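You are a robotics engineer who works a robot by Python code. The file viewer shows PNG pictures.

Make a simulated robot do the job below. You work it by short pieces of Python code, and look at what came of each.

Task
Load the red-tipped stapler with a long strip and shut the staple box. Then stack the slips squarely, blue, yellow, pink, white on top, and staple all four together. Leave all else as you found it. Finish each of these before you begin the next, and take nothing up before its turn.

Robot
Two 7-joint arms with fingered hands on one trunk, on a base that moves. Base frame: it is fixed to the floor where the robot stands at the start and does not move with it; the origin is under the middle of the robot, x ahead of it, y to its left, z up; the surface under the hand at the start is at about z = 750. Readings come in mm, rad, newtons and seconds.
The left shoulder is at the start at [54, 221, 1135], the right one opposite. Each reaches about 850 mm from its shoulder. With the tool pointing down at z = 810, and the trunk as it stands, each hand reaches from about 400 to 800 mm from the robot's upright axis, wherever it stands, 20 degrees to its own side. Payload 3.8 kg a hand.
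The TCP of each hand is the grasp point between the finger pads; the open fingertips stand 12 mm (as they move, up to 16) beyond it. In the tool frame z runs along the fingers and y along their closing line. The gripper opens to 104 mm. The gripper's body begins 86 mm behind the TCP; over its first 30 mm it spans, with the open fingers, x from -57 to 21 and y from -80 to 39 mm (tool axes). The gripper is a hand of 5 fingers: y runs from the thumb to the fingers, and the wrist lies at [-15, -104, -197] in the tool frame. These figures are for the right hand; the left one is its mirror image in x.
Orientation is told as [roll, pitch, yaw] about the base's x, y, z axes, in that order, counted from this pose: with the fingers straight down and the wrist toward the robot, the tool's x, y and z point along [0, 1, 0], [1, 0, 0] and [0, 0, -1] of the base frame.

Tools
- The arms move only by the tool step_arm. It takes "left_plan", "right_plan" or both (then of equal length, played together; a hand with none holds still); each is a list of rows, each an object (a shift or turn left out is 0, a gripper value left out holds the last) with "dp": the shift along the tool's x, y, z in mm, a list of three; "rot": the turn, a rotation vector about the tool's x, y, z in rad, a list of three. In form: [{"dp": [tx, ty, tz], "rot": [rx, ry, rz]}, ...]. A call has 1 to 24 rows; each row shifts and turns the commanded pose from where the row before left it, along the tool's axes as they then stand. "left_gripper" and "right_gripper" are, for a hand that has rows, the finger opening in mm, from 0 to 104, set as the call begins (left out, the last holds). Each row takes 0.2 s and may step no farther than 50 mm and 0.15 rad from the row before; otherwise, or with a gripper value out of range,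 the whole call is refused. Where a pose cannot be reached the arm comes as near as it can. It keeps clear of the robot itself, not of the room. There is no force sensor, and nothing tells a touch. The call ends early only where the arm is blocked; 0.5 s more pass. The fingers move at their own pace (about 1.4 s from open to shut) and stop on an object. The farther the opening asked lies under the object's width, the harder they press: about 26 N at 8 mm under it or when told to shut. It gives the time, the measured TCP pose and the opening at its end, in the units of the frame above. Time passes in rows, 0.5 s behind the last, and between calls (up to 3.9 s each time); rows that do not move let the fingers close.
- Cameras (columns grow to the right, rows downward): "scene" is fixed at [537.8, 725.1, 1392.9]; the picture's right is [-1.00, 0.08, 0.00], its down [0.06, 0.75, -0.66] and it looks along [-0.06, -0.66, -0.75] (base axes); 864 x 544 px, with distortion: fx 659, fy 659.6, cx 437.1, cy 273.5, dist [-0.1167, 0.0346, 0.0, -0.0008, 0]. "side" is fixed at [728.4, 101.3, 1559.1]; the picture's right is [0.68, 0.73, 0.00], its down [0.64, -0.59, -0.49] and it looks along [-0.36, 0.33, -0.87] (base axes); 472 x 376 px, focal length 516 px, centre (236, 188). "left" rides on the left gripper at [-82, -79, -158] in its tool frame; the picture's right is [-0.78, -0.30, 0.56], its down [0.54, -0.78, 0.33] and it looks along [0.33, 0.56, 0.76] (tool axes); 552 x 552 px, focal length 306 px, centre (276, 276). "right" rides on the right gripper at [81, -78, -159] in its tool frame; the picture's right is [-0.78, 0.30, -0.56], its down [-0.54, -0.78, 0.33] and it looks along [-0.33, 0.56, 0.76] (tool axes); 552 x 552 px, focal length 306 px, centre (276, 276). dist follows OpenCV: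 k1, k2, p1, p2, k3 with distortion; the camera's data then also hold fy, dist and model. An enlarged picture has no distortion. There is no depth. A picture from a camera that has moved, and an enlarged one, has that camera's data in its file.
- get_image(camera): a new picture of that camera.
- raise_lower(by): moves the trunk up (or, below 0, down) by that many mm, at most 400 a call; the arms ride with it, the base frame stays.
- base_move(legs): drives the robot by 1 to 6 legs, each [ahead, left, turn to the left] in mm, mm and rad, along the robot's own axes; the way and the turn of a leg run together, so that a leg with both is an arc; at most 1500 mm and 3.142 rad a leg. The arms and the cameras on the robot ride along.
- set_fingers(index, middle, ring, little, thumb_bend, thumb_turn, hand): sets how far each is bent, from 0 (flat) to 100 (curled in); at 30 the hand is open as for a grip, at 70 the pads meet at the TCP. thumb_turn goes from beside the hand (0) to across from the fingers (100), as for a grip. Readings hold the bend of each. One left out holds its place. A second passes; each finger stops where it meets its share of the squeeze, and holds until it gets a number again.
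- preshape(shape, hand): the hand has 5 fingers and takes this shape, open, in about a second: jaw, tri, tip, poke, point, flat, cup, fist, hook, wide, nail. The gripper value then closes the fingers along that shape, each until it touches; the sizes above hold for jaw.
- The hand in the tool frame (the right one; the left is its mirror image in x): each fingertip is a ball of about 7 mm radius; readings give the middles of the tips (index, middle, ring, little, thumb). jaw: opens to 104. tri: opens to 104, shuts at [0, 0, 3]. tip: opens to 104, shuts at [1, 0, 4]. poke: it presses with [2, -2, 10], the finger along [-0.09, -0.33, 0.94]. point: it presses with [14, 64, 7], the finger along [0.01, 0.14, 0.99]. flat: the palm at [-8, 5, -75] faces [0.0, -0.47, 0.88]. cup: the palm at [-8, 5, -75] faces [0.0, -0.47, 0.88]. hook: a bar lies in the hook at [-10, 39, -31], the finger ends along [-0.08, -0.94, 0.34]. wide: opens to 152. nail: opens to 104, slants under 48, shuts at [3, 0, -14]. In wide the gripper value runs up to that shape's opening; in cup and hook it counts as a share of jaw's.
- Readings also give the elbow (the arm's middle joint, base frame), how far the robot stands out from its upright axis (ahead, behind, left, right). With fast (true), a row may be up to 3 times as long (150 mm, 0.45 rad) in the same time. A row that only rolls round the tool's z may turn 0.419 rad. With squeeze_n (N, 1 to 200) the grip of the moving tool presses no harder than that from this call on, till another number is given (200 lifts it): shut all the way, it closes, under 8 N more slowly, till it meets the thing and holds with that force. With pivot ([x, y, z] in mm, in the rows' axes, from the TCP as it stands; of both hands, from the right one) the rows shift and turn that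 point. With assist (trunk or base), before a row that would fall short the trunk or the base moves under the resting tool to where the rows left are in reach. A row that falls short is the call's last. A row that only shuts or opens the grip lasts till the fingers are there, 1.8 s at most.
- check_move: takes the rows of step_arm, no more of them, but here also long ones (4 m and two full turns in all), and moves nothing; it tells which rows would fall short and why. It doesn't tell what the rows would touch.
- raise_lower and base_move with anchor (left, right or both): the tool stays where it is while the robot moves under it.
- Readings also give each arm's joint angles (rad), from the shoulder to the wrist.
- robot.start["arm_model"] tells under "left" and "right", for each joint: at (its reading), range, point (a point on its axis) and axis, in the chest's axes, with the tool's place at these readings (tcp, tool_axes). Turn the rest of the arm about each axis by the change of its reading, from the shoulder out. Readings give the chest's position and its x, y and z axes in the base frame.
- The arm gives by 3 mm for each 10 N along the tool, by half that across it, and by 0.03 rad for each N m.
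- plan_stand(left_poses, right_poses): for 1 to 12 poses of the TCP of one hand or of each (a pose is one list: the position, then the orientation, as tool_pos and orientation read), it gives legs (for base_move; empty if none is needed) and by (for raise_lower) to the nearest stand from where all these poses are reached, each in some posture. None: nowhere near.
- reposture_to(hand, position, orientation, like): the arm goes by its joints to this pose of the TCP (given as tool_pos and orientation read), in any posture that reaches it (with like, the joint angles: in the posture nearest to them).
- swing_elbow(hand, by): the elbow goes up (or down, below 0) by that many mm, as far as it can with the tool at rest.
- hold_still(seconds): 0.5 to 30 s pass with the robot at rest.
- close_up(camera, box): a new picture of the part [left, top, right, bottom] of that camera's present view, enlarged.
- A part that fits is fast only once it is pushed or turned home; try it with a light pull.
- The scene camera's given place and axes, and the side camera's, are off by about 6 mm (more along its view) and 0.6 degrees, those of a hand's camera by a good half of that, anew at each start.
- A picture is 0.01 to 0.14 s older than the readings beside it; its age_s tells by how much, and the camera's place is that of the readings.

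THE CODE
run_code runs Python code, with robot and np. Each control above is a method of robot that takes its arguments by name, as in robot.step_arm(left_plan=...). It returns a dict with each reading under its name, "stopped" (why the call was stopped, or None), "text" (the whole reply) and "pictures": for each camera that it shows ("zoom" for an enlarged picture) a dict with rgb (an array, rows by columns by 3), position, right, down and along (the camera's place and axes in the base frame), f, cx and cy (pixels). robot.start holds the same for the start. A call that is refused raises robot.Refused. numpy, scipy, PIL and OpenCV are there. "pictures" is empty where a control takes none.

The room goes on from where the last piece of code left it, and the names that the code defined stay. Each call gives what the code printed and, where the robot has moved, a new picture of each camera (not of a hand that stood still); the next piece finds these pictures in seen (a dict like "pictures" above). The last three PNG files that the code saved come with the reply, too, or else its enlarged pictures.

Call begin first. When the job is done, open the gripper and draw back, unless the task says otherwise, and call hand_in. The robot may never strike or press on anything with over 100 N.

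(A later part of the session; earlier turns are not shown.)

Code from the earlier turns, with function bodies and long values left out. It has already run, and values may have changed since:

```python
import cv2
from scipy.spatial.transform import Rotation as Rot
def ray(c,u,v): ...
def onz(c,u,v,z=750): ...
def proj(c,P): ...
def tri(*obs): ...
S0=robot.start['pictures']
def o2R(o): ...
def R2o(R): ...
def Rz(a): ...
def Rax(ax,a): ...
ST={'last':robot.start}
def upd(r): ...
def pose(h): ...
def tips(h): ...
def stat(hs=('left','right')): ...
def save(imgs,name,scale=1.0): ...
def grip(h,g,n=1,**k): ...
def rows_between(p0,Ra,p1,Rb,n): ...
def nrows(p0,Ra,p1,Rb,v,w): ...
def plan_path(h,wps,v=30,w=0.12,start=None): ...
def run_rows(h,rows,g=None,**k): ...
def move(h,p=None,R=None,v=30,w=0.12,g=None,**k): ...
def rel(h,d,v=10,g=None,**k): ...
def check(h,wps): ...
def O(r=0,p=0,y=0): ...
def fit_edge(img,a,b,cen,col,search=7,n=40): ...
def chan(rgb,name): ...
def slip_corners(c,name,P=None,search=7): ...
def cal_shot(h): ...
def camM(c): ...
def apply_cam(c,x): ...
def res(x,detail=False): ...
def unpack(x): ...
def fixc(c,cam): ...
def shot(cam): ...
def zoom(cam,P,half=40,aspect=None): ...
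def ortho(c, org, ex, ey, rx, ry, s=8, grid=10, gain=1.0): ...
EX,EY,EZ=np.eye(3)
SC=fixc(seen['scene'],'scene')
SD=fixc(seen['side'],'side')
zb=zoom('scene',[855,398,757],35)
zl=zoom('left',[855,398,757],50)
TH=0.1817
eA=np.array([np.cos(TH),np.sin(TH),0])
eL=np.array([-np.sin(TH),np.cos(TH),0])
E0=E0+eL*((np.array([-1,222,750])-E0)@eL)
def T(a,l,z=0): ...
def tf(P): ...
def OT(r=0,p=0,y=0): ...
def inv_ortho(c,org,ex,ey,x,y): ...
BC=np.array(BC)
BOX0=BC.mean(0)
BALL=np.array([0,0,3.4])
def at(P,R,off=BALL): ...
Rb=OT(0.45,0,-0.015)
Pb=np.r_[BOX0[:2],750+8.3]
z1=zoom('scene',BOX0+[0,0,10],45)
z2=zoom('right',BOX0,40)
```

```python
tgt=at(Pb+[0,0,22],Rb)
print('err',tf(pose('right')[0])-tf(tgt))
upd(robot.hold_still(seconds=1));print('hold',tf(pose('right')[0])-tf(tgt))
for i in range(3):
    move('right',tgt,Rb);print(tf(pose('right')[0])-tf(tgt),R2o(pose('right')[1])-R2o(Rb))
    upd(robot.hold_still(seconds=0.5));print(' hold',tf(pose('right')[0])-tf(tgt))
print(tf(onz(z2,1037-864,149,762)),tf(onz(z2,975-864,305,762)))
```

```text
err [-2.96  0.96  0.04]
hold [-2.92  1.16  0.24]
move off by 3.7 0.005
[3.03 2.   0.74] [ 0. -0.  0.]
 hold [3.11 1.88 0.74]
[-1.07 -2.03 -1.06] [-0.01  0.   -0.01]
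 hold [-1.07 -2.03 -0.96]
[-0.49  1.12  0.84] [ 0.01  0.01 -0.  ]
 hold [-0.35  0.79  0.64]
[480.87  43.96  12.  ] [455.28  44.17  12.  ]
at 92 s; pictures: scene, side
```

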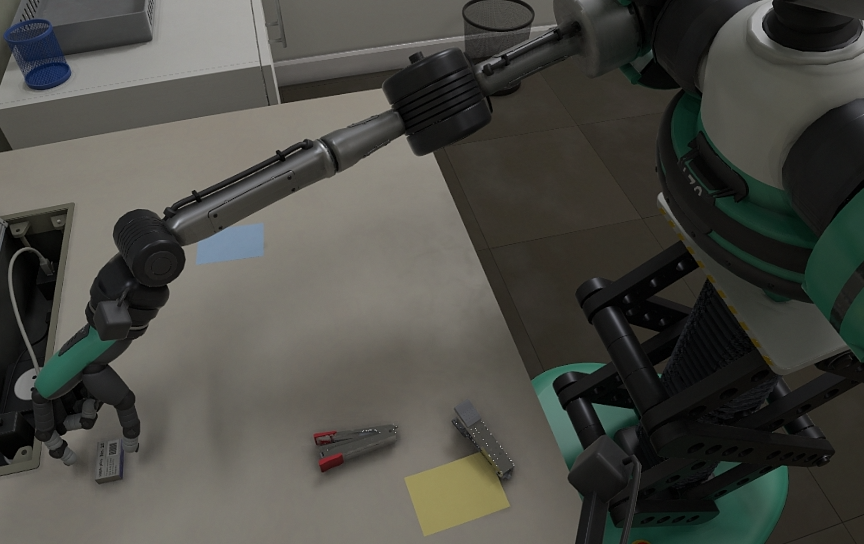

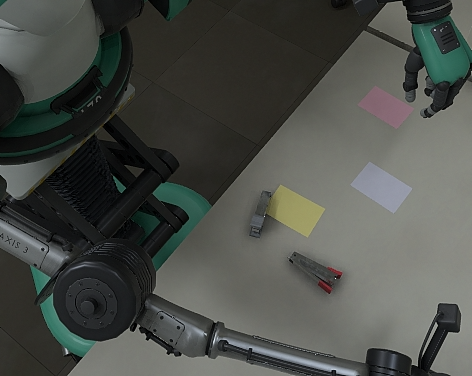

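```python
CMD={h:pose(h) for h in ('left','right')}
def sync(h=None):
    for k in ([h] if h else ['left','right']): CMD[k]=pose(k)
def adv(h,rows):
    p,R=CMD[h]
    for r in rows:
        p=p+R@np.array(r.get('dp',[0,0,0]),float);R=R@Rot.from_rotvec(r.get('rot',[0,0,0])).as_matrix()
    CMD[h]=(p,R)
def run_rows(h,rows,g=None,**k):
    for i in range(0,len(rows),24):
        kw={h+'_plan':rows[i:i+24]}
        if g is not None and i==0: kw[h+'_gripper']=float(g)
        r=upd(robot.step_arm(**kw,**k))
        if r.get('stopped'): sync(h);break
        adv(h,rows[i:i+24])
    return r
def dev(h):
    pm,Rm=pose(h);p,R=CMD[h]
    return tf(pm)-tf(p),Rz(-TH)@Rot.from_matrix(Rm@R.T).as_rotvec()*1000
def path(h,wps,v=30,w=0.12,g=None,**k):
    r=run_rows(h,plan_path(h,wps,v,w,CMD[h]),g,**k)
    d,a=dev(h)
    if np.linalg.norm(d)>3.5 or np.linalg.norm(a)>30: print(h,'off by',d,a)
    return r
def move(h,p=None,R=None,v=30,w=0.12,g=None,**k): return path(h,[(p,R)],v,w,g,**k)
def rel(h,a=0,l=0,z=0,v=10,g=None,**k): return move(h,CMD[h][0]+a*eA+l*eL+z*EZ,None,v,g=g,**k)
def boxshift(ref=None):
    c=zoom('right',BOX0,35);im=ortho(c,T(0,0,12),eA,eL,(457,478),(10,42),s=10,grid=0).mean(2).astype(np.float32)
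    if ref is None: return im
    w=cv2.createHanningWindow(im.shape[::-1],cv2.CV_32F)
    s,_=cv2.phaseCorrelate(ref-ref.mean(),im-im.mean(),w);return np.array([s[0],-s[1]])/10
ref=boxshift()
for d in [(0,0,0),(0,0,0),(1,0,0),(1,0,0),(1,0,0),(-1,0,0),(-1,0,0),(-1,0,0),(0,1,0),(0,1,0),(0,-1,0),(0,-1,0),(0,0,10),(0,0,-10),(0,0,10),(0,0,-10)]:
    rel('right',*d);dd,aa=dev('right');s=boxshift(ref);print(d,'read-cmd',dd,aa,'readerr',s,'true-cmd',dd[:2]-s)
save([ref[...,None].repeat(3,2)[:50,:50]],'o1.png')
```

```text
(0, 0, 0) read-cmd [-0.02 -0.1  -0.1 ] [0. 0. 0.] readerr [-0.04 -0.  ] true-cmd [ 0.02 -0.1 ]
(0, 0, 0) read-cmd [-0.04 -0.2  -0.1 ] [0. 0. 0.] readerr [-0.07 -0.05] true-cmd [ 0.03 -0.15]
(1, 0, 0) read-cmd [-0.39 -1.13 -0.9 ] [0. 0. 0.] readerr [1.48 0.35] true-cmd [-1.87 -1.48]
(1, 0, 0) read-cmd [-0.52 -0.27 -0.7 ] [0. 0. 0.] readerr [-1.05 -0.08] true-cmd [ 0.53 -0.19]
(1, 0, 0) read-cmd [-0.84  0.11  0.9 ] [0. 0. 0.] readerr [0.69 0.42] true-cmd [-1.54 -0.31]
(-1, 0, 0) read-cmd [0.04 0.03 0.8 ] [0. 0. 0.] readerr [0.83 0.56] true-cmd [-0.79 -0.52]
(-1, 0, 0) read-cmd [ 0.38 -1.88  1.1 ] [ 0. -0. -2.] readerr [-0.09  0.31] true-cmd [ 0.47 -2.19]
(-1, 0, 0) read-cmd [-0.9  -1.56  0.3 ] [0. 0. 0.] readerr [0.99 0.32] true-cmd [-1.89 -1.88]
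(0, 1, 0) read-cmd [-1.02 -2.13  0.2 ] [-2.01 -0.97 -0.99] readerr [1.13 0.59] true-cmd [-2.16 -2.73]
(0, 1, 0) read-cmd [-0.15 -1.16 -0.4 ] [-1.03 -1.99 -1.99] readerr [ 0.95 -0.45] true-cmd [-1.1  -0.71]
(0, -1, 0) read-cmd [-0.57  0.32 -0.4 ] [-1.03 -1.99 -1.99] readerr [ 0.63 -0.29] true-cmd [-1.2   0.61]
(0, -1, 0) read-cmd [ 0.36 -0.27 -1.9 ] [-1.03 -1.99 -1.99] readerr [ 0.06 -0.18] true-cmd [ 0.3  -0.09]
(0, 0, 10) read-cmd [ 0.93 -0.48  0.4 ] [-1.03 -1.99 -1.99] readerr [-0.83 -0.07] true-cmd [ 1.76 -0.4 ]
(0, 0, -10) read-cmd [-1.15 -0.7   0.8 ] [-1.03 -1.99 -1.99] readerr [-1.09  0.25] true-cmd [-0.05 -0.96]
(0, 0, 10) read-cmd [-1.42 -1.06  0.7 ] [-1.03 -1.99 -1.99] readerr [-0.97  0.66] true-cmd [-0.45 -1.73]
(0, 0, -10) read-cmd [-0.48 -0.93  0.5 ] [-1.03 -1.99 -1.99] readerr [-0.31 -0.4 ] true-cmd [-0.17 -0.53]
at 101 s; pictures: scene, side, o1.png
```

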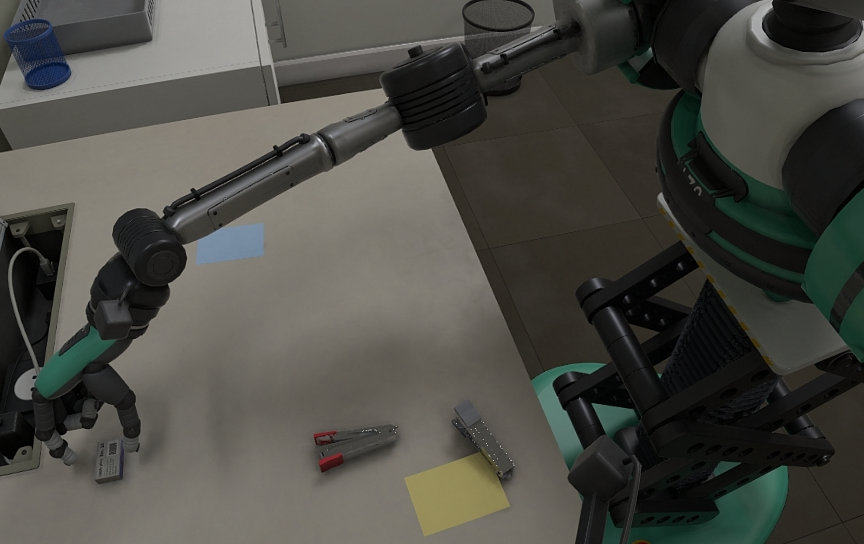

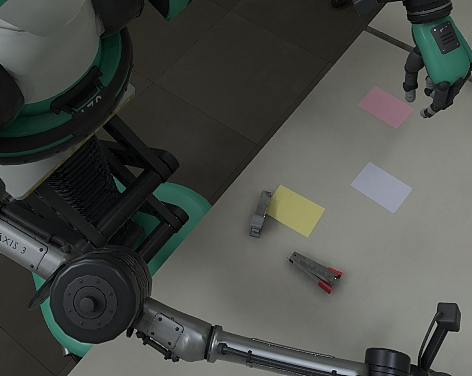

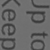

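```python
def raw(cam,box): return robot.close_up(camera=cam,box=box)['pictures']['zoom']
def shift(a,b):
    w=cv2.createHanningWindow(a.shape[::-1],cv2.CV_32F);return np.array(cv2.phaseCorrelate(a-a.mean(),b-b.mean(),w)[0])
cR=fixc(raw('right',[205,300,305,400]),'right');cS=fixc(raw('scene',[20,380,164,471]),'scene')
def rim(c): d=dict(cR);d['rgb']=c['rgb'];return ortho(d,T(0,0,12),eA,eL,(457,478),(10,42),s=10,grid=0).mean(2).astype(np.float32)
r0=rim(cR);ft=tips('right')[0];u,v=proj(cS,ft).astype(int)
tpl=cS['rgb'][v-110:v-10,u-110:u-20].copy()
def sim(c):
    m=cv2.matchTemplate(c['rgb'],tpl,cv2.TM_CCOEFF_NORMED);_,_,_,l=cv2.minMaxLoc(m);return (np.array(l)-[u-110,v-110])/cS['f']*((ft-cS['position'])@cS['along'])
p0=tf(CMD['right'][0]);m0=tf(pose('right')[0])
for d in [(0,0,0),(1,0,0),(1,0,0),(1,0,0),(-1,0,0),(-1,0,0),(-1,0,0),(0,1,0),(0,1,0),(0,-1,0),(0,-1,0),(.3,0,0),(.3,0,0),(.3,0,0),(-.9,0,0)]:
    rel('right',*d);c=raw('right',[205,300,305,400]);s=shift(r0,rim(c))/10*[-1,1]
    print('cmd',tf(CMD['right'][0])-p0,'read',tf(pose('right')[0])-m0,'campos',tf(fixc(c,'right')['position'])-tf(cR['position']),'handcam',s,'scene',sim(raw('scene',[20,380,164,471])))
save([tpl],'o1.png')
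```

```text
cmd [0. 0. 0.] read [ 0.18 -0.13 -0.1 ] campos [ 0.1  -0.02 -0.1 ] handcam [ 0.09 -0.31] scene [ 0.   -0.37]
cmd [ 1. -0.  0.] read [1.56 0.73 0.8 ] campos [ 1.36 -0.35  1.7 ] handcam [ 1.81 -1.19] scene [-1.84 -1.1 ]
cmd [ 2. -0.  0.] read [0.68 0.38 0.2 ] campos [ 2.34 -1.13 -0.1 ] handcam [ 1.56 -0.92] scene [-1.66 -0.74]
cmd [ 3. -0.  0.] read [ 4.    0.18 -0.9 ] campos [3.64 0.96 0.3 ] handcam [ 2.68 -1.08] scene [-2.76  0.  ]
cmd [ 2. -0.  0.] read [1.74 0.6  0.1 ] campos [ 2.87 -1.03  0.3 ] handcam [ 2.77 -1.7 ] scene [-2.76 -1.1 ]
cmd [ 1. -0.  0.] read [ 2.02 -0.07 -0.5 ] campos [ 2.3  -0.22 -0.5 ] handcam [ 1.77 -0.74] scene [-1.66 -0.18]
cmd [0. 0. 0.] read [ 0.54 -0.4  -0.4 ] campos [0.86 0.26 0.1 ] handcam [ 0.95 -1.54] scene [-0.92 -1.1 ]
cmd [0. 1. 0.] read [ 0.37  0.34 -0.4 ] campos [ 0.53  1.74 -0.1 ] handcam [ 0.21 -0.32] scene [-0.18  0.  ]
cmd [-0.  2.  0.] read [ 1.05  1.84 -1.1 ] campos [ 2.7   1.94 -0.4 ] handcam [0.67 0.9 ] scene [-0.92  1.29]
cmd [0. 1. 0.] read [ 0.62  1.72 -0.4 ] campos [1.31 1.6  1.2 ] handcam [1.28 0.53] scene [-1.47  0.55]
cmd [0. 0. 0.] read [ 0.92  1.15 -0.5 ] campos [ 2.28  0.19 -1.1 ] handcam [ 0.99 -0.21] scene [-0.92  0.18]
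cmd [0.3 0.  0. ] read [ 0.92  1.15 -0.5 ] campos [ 2.28  0.19 -1.1 ] handcam [ 0.91 -0.44] scene [-0.92  0.  ]
cmd [0.6 0.  0. ] read [ 0.91  1.05 -0.5 ] campos [ 2.26  0.1  -1.1 ] handcam [ 0.93 -0.55] scene [-0.92  0.  ]
cmd [0.9 0.  0. ] read [ 2.61 -0.17 -1.  ] campos [ 2.89 -1.45 -1.  ] handcam [ 1.9  -1.05] scene [-2.02  0.  ]
cmd [0. 0. 0.] read [ 0.81  0.56 -0.5 ] campos [ 1.26 -0.32 -1.5 ] handcam [ 0.79 -0.6 ] scene [-0.92  0.  ]
at 109 s; pictures: scene, side, o1.png
```

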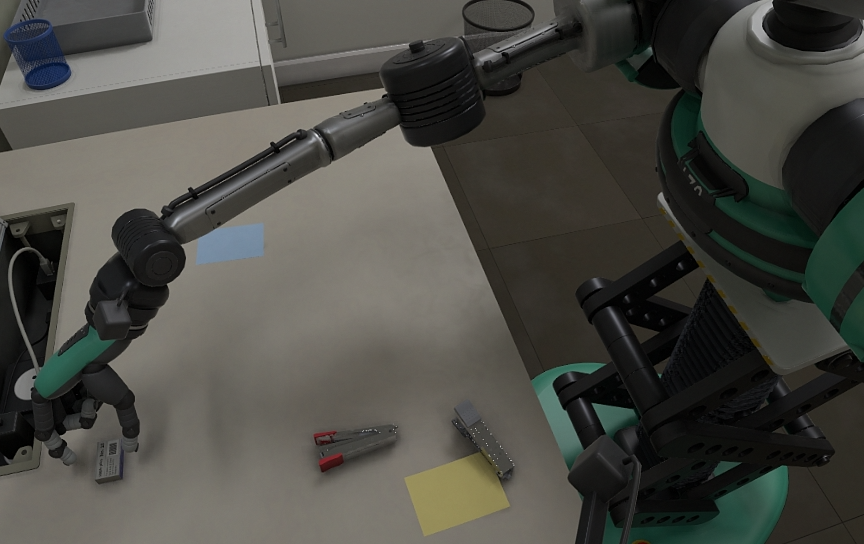

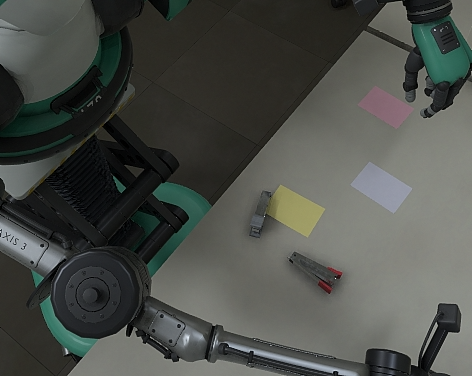

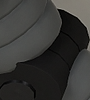

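```python
move('right',at(Pb+[0,0,0.3],Rb),Rb,v=6,g=42)
print(tf(tips('right'))[[0,4]])
r=grip('right',10,squeeze_n=12);grip('right',10,n=3)
print(tf(tips('right'))[[0,4]],ST['last']['right_finger_gap'])
GB=pose('right')
rel('right',z=25,v=6)
z1=zoom('scene',BOX0+[0,0,20],35);z2=zoom('right',BOX0+[0,0,20],40)
save([z1['rgb'],z2['rgb']],'o1.png');stat('right')
```

```text
[[495.12  23.62   9.52]
 [438.63  24.37  10.26]]
[[484.95  24.13   9.15]
 [450.04  23.82   9.15]] 18.2
right [854.9, 400.7, 787.1] [0.446, 0.0, 0.168] gap 19.0 tip [61.0, 100.0, 100.0, 100.0, 63.0, 100.0] q [1.539, -0.005, -1.216, 0.466, 1.197, -0.719, 0.581] elb [488.2, 117.3, 999.7]
base [98.3, 236.3, 0.182] chest [136.8, 246.5, 1077.0] t 113.1
at 113 s; pictures: scene, right, side, o1.png
```

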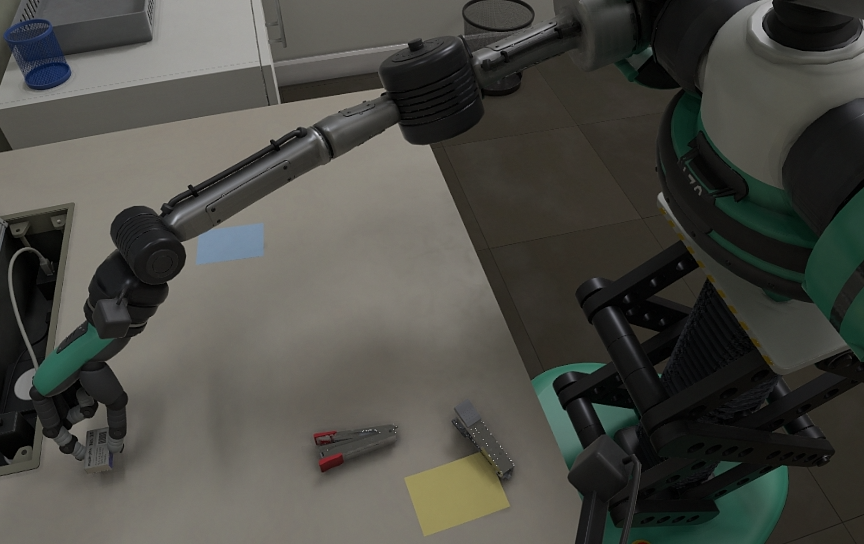

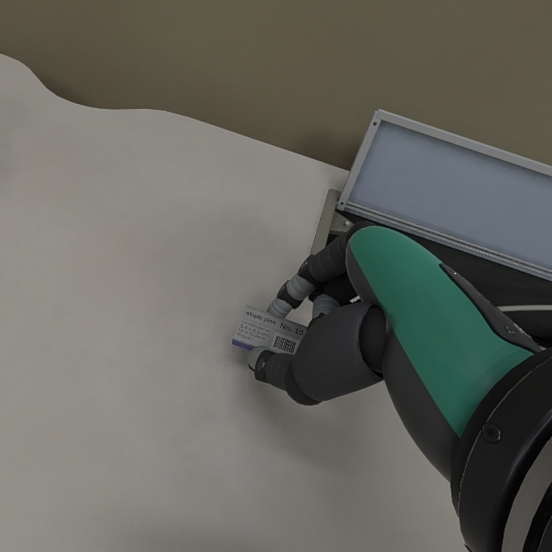

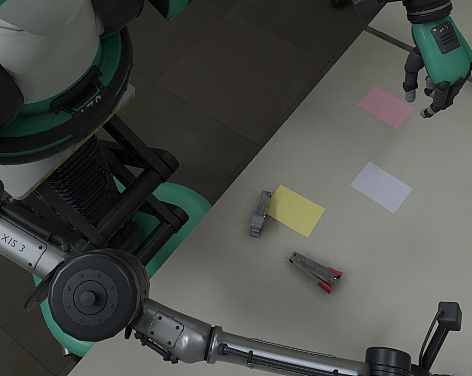

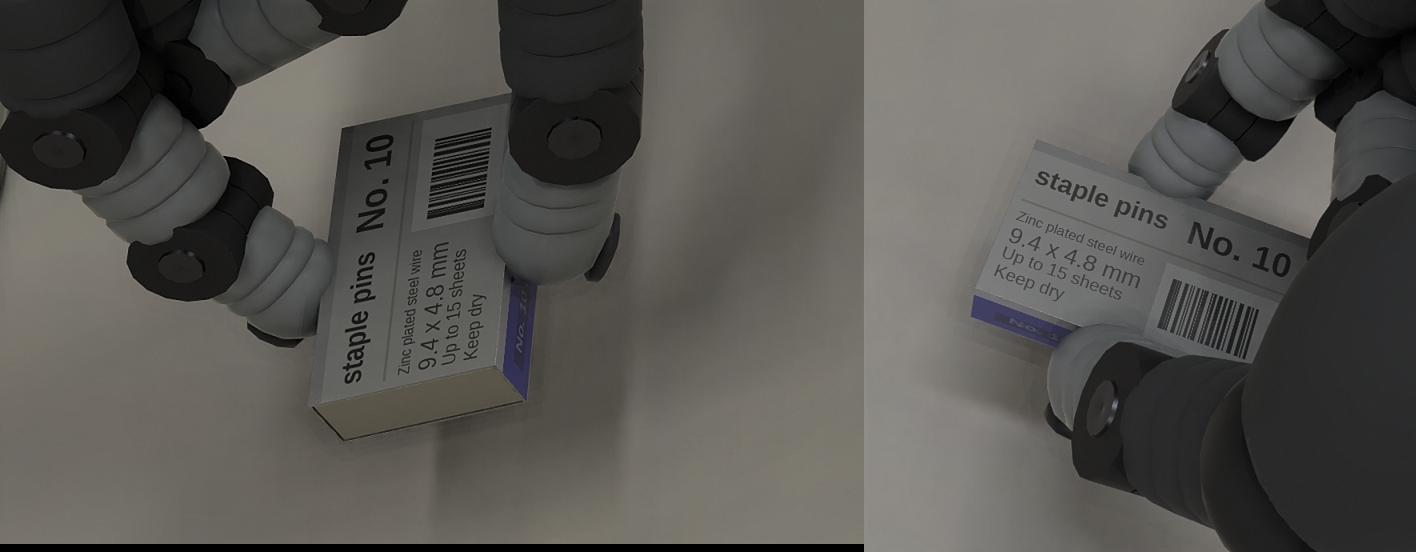

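```python
# box frame in the tool: origin at the centre, x = across (a), y = along (l), z = up
BOXR0=Rz(TH-0.017)
HB=(GB[1].T@(np.r_[BOX0[:2],756]-GB[0]),GB[1].T@BOXR0)
def hand_for(Pobj,Robj,H): R=Robj@H[1].T; return np.array(Pobj)-R@H[0],R
def obj_at(h,H,meas=True): p,R=pose(h) if meas else CMD[h]; return p+R@H[0],R@H[1]
def RT(r=0,p=0,y=0): return Rz(TH)@Rot.from_euler('xyz',[r,p,y]).as_matrix()
rel('right',z=50,v=20)
move('right',*hand_for(T(210,-40,110),RT(0.7,0,0),HB),v=30)
P,R=obj_at('right',HB)
z1=zoom('scene',P+R@[0,15,0],25);z2=zoom('side',P,40)
save([z1['rgb'],z2['rgb']],'o1.png');stat('right')
r=upd(robot.preshape(shape='poke',hand='left'));print(r['left_fingertips'],r['left_bend'])
```

```text
right [614.4, 287.8, 863.3] [1.141, -0.01, 0.186] gap 18.6 tip [62.0, 100.0, 100.0, 100.0, 63.0, 100.0] q [0.979, 1.124, -1.082, 2.103, 1.031, -0.265, 1.417] elb [370.3, -190.9, 965.3]
base [98.3, 236.3, 0.182] chest [136.4, 246.4, 1077.4] t 116.3
[[-1.1, 4.8, 5.0], [9.1, -4.1, -40.5], [25.8, -7.2, -51.6], [38.7, -8.7, -56.9], [-11.3, 0.8, -38.5]] [67.0, 90.0, 93.0, 93.0, 100.0, 95.0]
at 118 s; pictures: scene, right, left, side, o1.png
```

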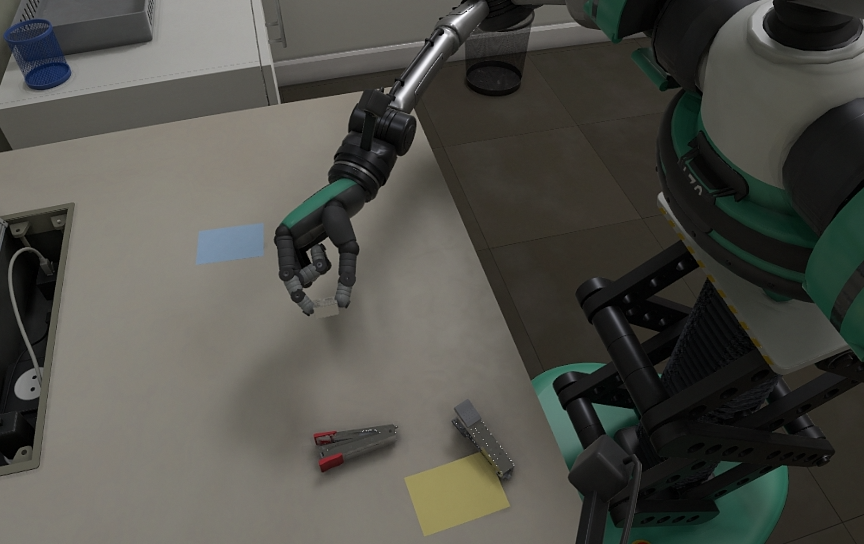

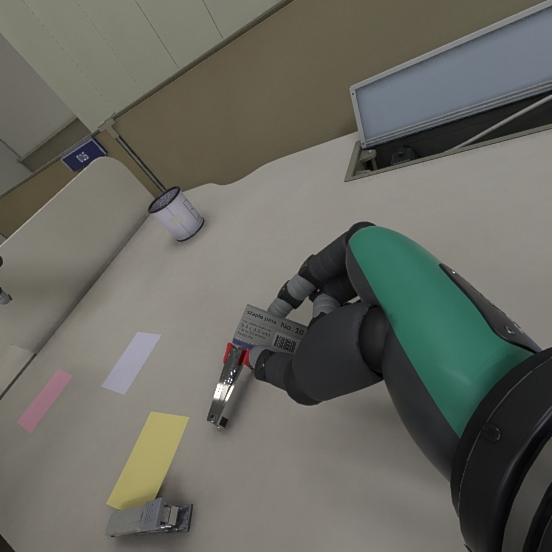

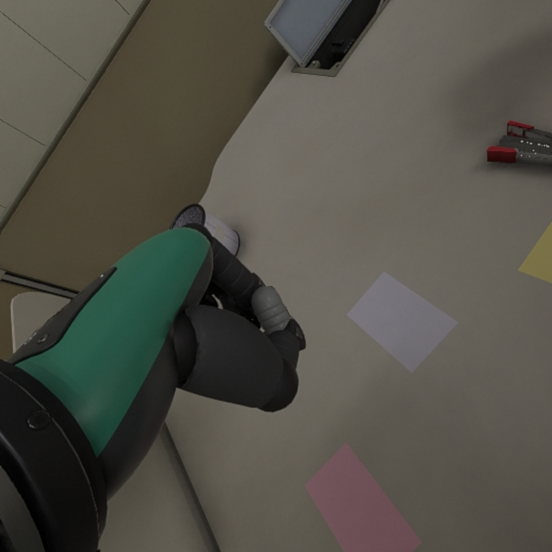

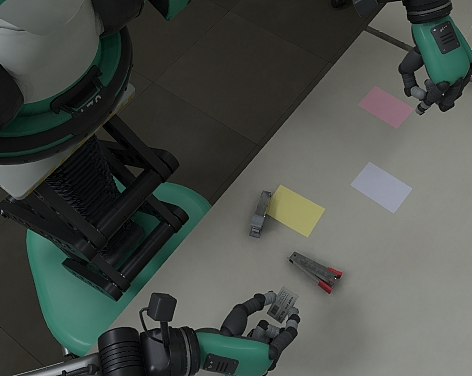

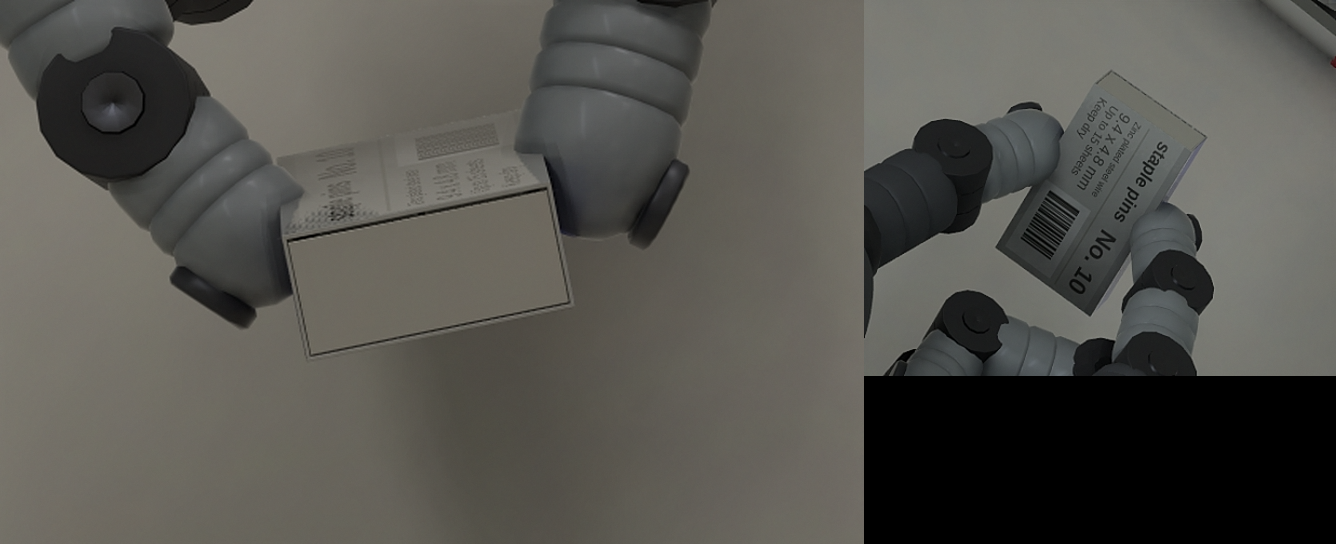

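```python
move('right',*hand_for(T(200,-30,110),RT(0.4,0,0),HB),v=20)
P,R=obj_at('right',HB);PE=P+R@[0,22,0];print(tf(PE))
sync('left')
Rl=OT(-1.17,0,0);POKE=np.array([-1.1,4.8,5.0])
print(check('left',[(at(PE+R@[0,120,30],Rl,POKE),Rl),(at(PE+R@[0,8,0],Rl,POKE),Rl)]))
move('left',at(PE+R@[0,130,30],Rl,POKE),Rl,v=30)
move('left',at(PE+R@[0,20,0],Rl,POKE),Rl,v=15)
z1=zoom('scene',PE,30);z2=zoom('side',PE,35);z3=zoom('left',PE,35);z4=zoom('right',PE,35)
save([z1['rgb'],z2['rgb']],'o1.png');save([z3['rgb'],z4['rgb']],'o2.png');stat();print(dev('left'),dev('right'))
```

```text
[200.45  -8.53 117.99]
every row is in reach
left fingertips at the last pose, as now bent (base frame): [[588.0, 332.0, 875.0], [578.0, 380.0, 883.0], [572.0, 393.0, 871.0], [568.0, 404.0, 863.0], [581.0, 369.0, 894.0]]
left [588.5, 346.0, 877.9] [-1.173, 0.0, 0.182] gap 0.2 poke [72.0, 93.0, 95.0, 96.0, 100.0, 100.0] q [0.426, 0.675, -0.421, 2.164, 1.002, -0.705, 1.079] elb [172.1, 655.9, 840.4]
right [602.8, 299.6, 864.5] [0.841, 0.0, 0.181] gap 19.4 tip [61.0, 100.0, 100.0, 100.0, 63.0, 100.0] q [1.072, 1.04, -1.045, 2.201, 0.853, -0.705, 1.499] elb [389.3, -172.0, 961.9]
base [98.3, 236.3, 0.182] chest [136.6, 246.3, 1077.3] t 124.2
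(array([-0.6 ,  0.47,  1.27]), array([-3. , -0. ,  0.3])) (array([ 0.49,  1.17, -0.45]), array([-5.  , -1.34, -2.67]))
at 124 s; pictures: scene, right, left, side, o1.png, o2.png
```

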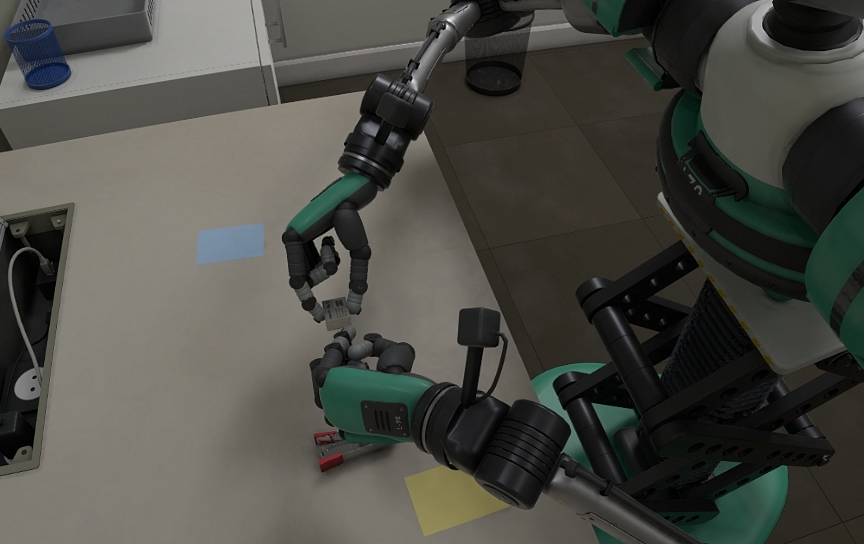

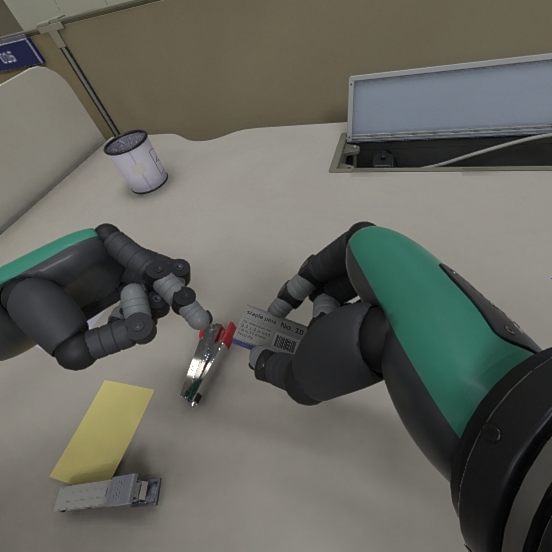

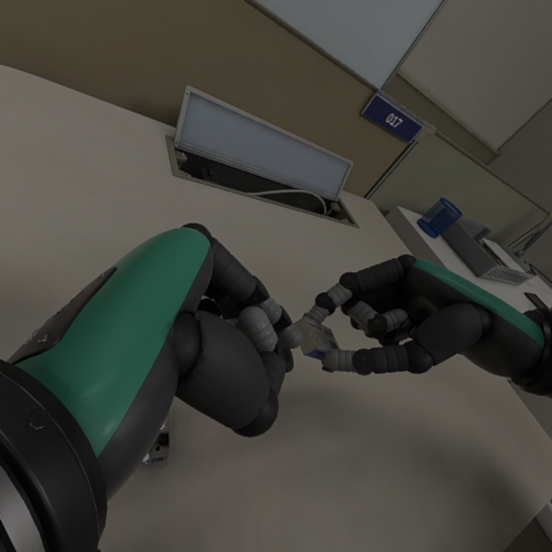

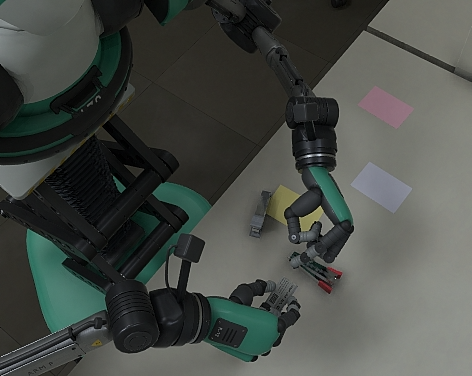

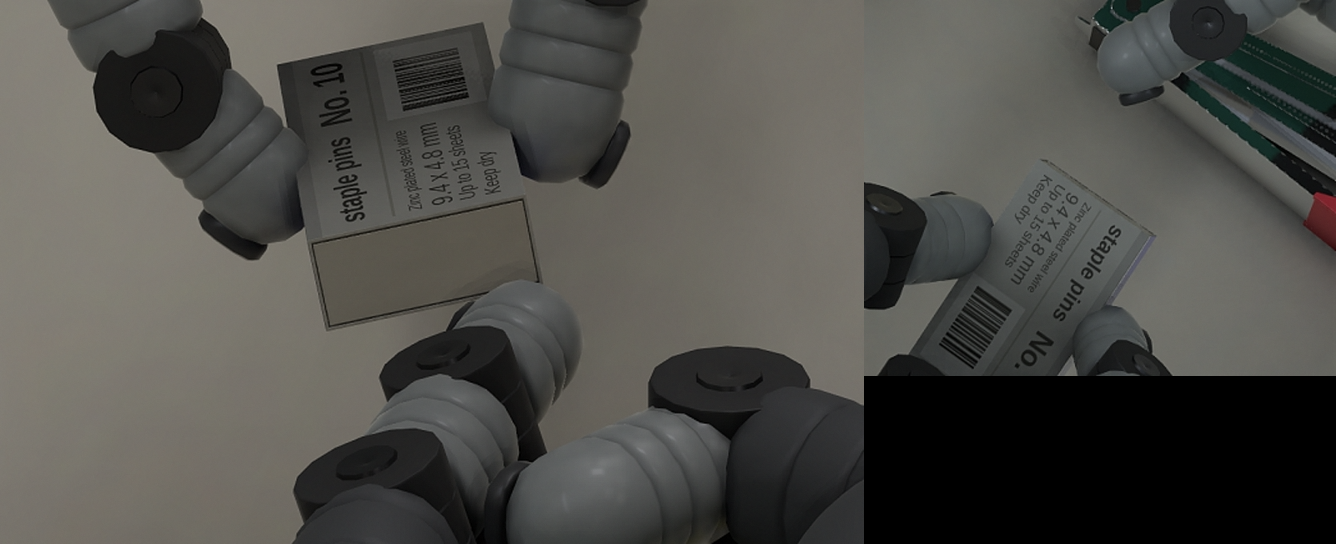

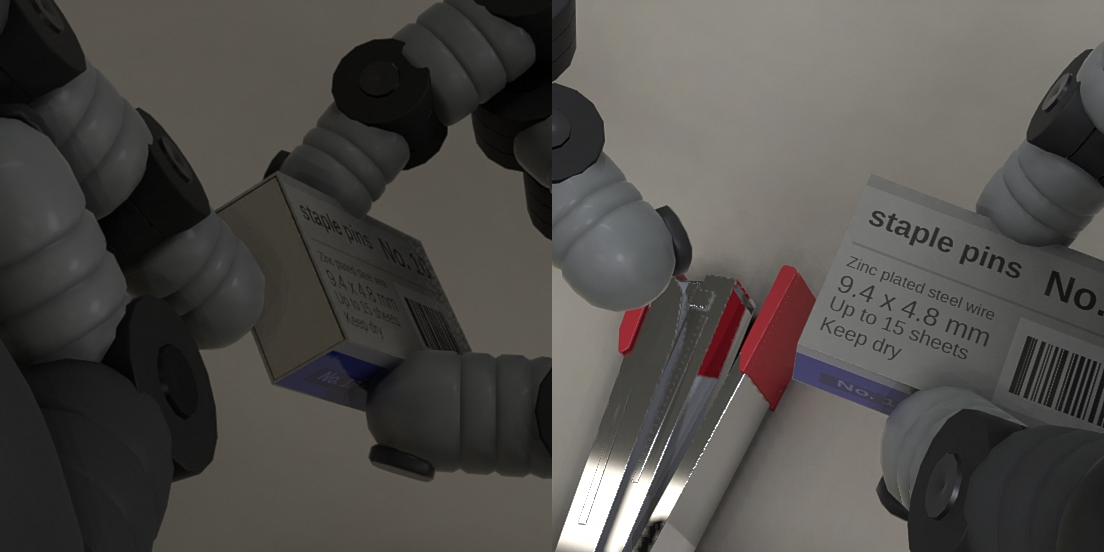

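```python
cf,e1=tri((z1,310,241),(z2,290,235),(z3,277,174),(z4,320,174));cn,e2=tri((z1,526,197),(z2,180,159),(z3,345,342),(z4,245,351));bn,e3=tri((z1,543,284),(z3,274,385),(z4,241,381))
ball,e4=tri((z1,525,335),(z2,266,60),(z3,213,297),(z4,68,255))
P,R=obj_at('right',HB)
for q,e in ((cf,e1),(cn,e2),(bn,e3),(ball,e4),(tips('left')[0],0)): print(R.T@(q-P),e)
print(ST['last']['left_fingertips'])
endc=(cf+cn)/2+R@[0,0,-6]
d=R.T@(endc-ball);print(d)
move('left',CMD['left'][0]+R@[d[0],d[1]+10,d[2]],v=8)
z1=zoom('scene',PE,25);z2=zoom('side',PE,30);z3=zoom('left',PE,25);z4=zoom('right',PE,30)
save([z1['rgb'],z2['rgb']],'o1.png');save([z3['rgb'],z4['rgb']],'o2.png')
```

```text
[12.92 21.28  5.67] [0.75 0.9  0.62 0.31]
[-11.78  21.33   5.46] [0.94 1.08 0.32 1.1 ]
[-12.26  21.36  -5.51] [0.62 0.3  0.48]
[-8.26 45.93  2.61] [0.64 0.54 0.84 0.61]
[-6.99 46.13  3.02] 0
[[-3.1, -1.5, 1.8], [9.6, -3.7, -46.9], [25.2, -6.6, -55.9], [36.8, -8.7, -61.7], [-6.2, -2.8, -41.3]]
[  8.84 -24.63  -3.05]
at 125 s; pictures: scene, left, side, o1.png, o2.png
```

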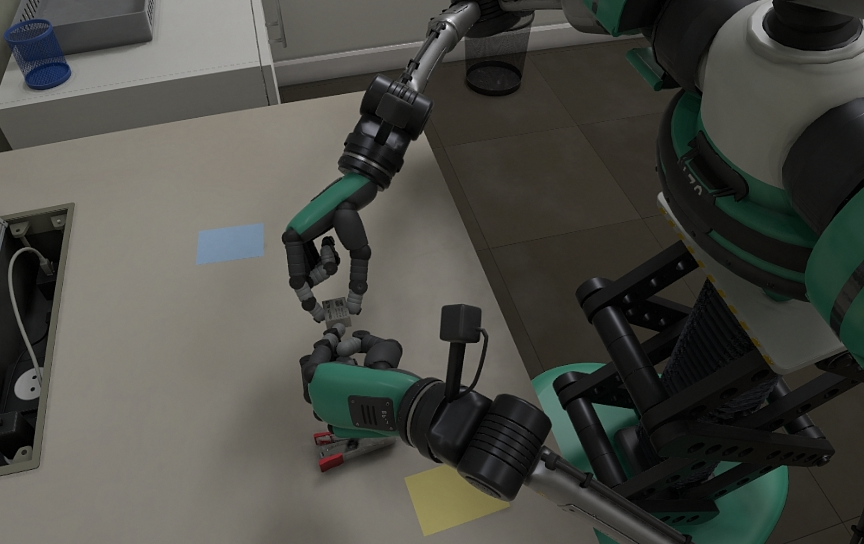

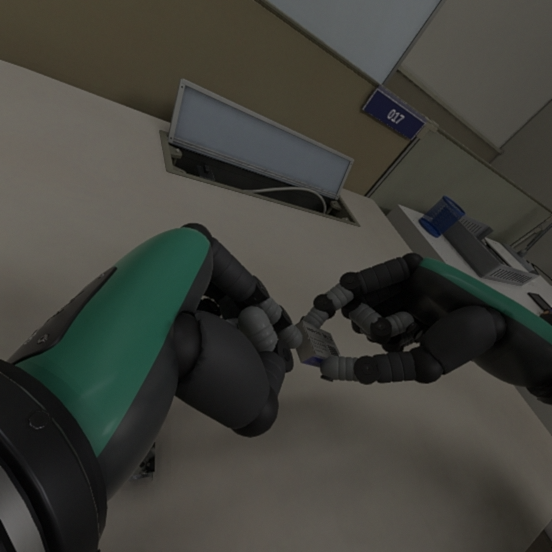

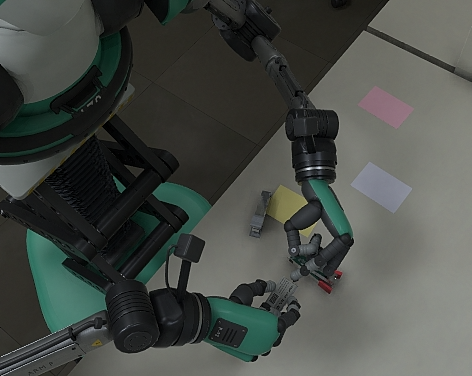

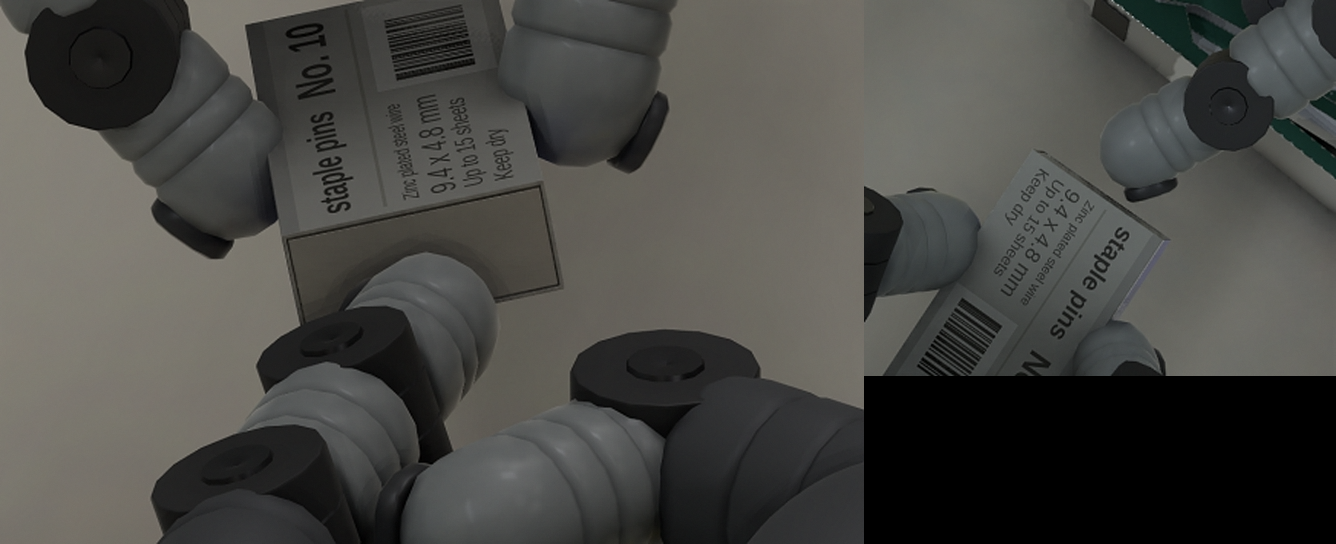

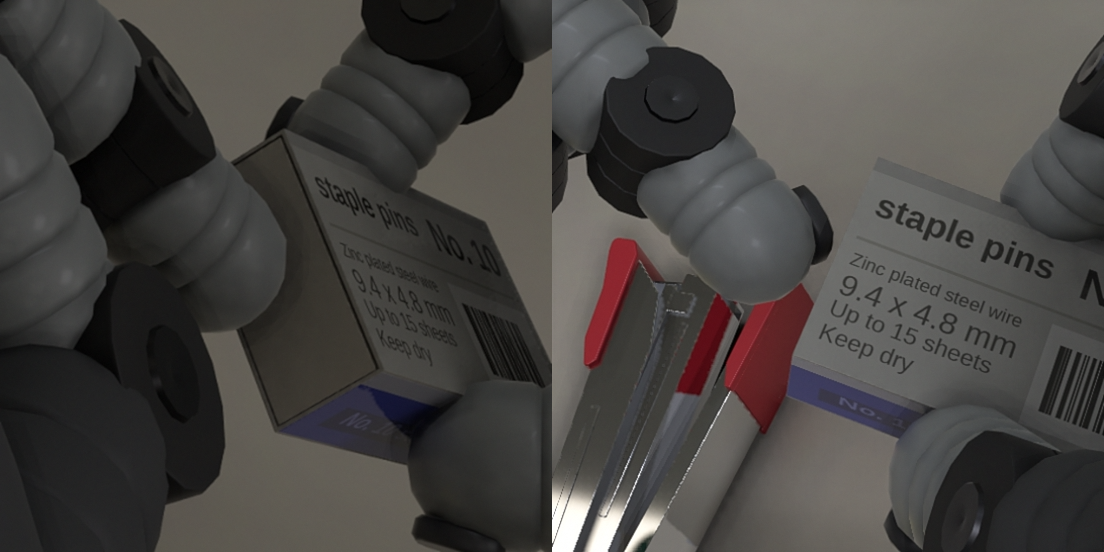

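```python
def look4(P,h=25,name='o',cams=('scene','side','left','right')):
    global Z
    Z={c:zoom(c,P,h*(1.2 if c=='side' else 1),1.0 if c!='scene' else None) for c in cams}
    g={'scene':1.25,'side':1.15,'left':1.5,'right':1.05}
    ims=[np.clip(Z[c]['rgb']*g[c],0,255) for c in cams]
    if len(cams)>2:
        save(ims[:2],name+'1.png');save(ims[2:],name+'2.png')
    else: save(ims,name+'1.png')
    return Z
move('left',CMD['left'][0]+R@[0,-7,0],v=1.5)
look4(P,35);print(ST['last']['left_fingertips'][0],dev('left'),dev('right'))
```

```text
[-3.1, -1.5, 1.8] (array([-0.92,  0.65,  1.  ]), array([-0. ,  1. ,  1.3])) (array([-0.66, -0.65, -0.85]), array([-6.  , -1.34, -3.67]))
at 127 s; pictures: scene, left, side, o1.png, o2.png
```

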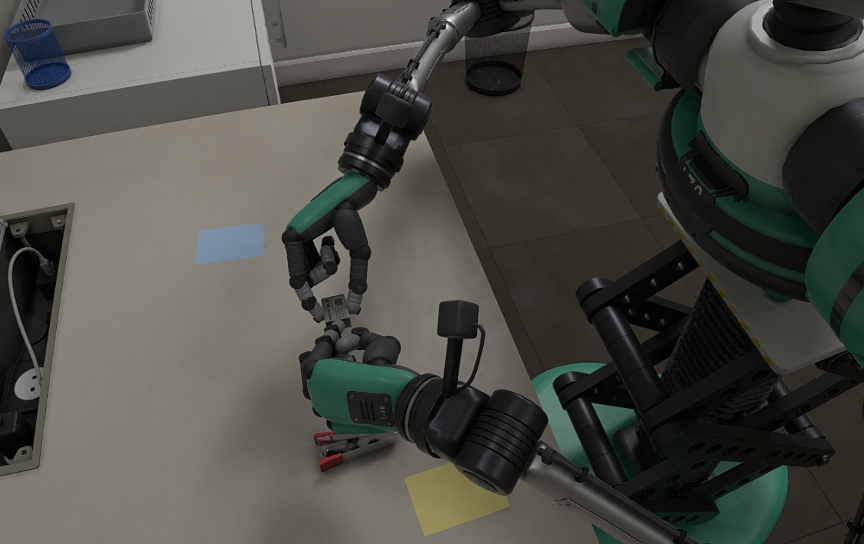

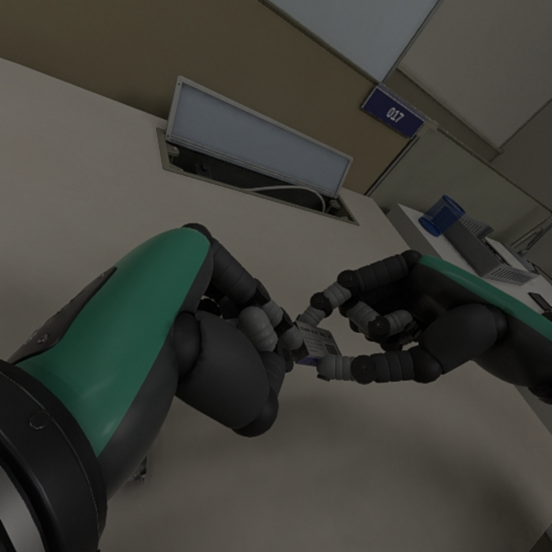

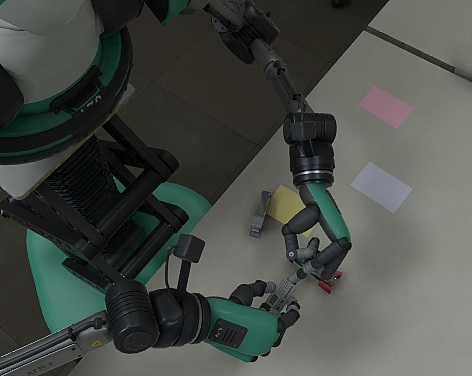

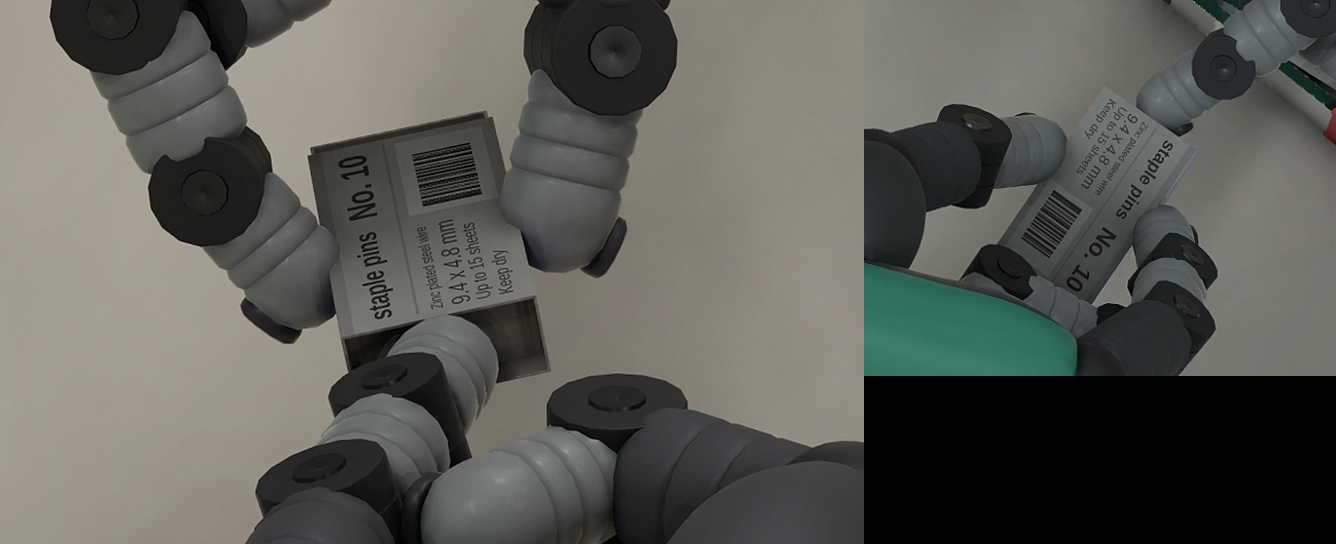

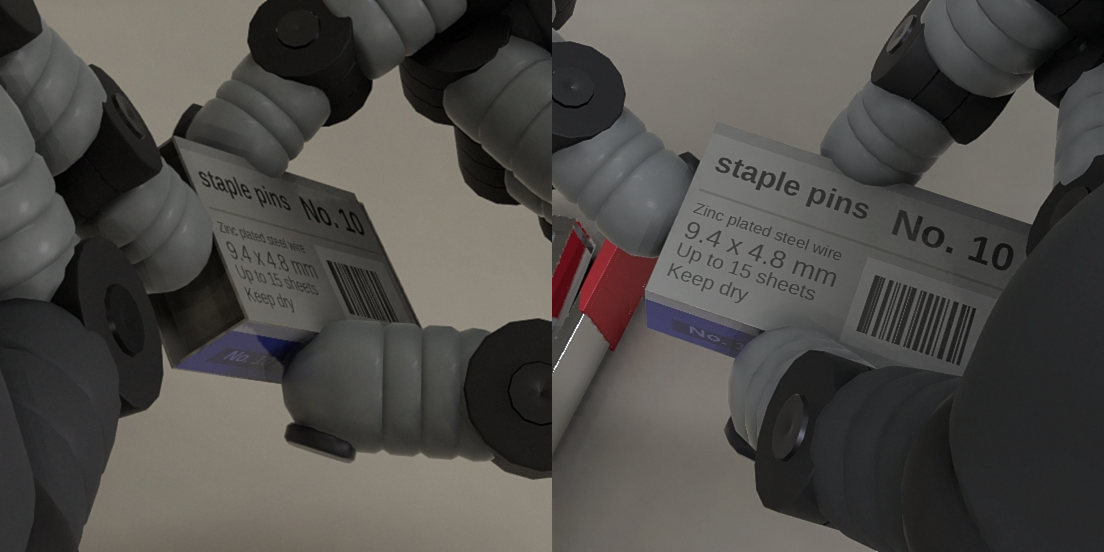

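```python
move('left',CMD['left'][0]+R@[0,15,0],v=4)
move('left',T(170,200,160),OT(-0.6,0,0),v=30)
move('right',*hand_for(T(200,-30,50),RT(0.0,0,0),HB),v=20)
P,R=obj_at('right',HB)
look4(P,30,cams=('scene','side','right'))
```

```text
at 131 s; pictures: scene, right, left, side, o1.png, o2.png
```

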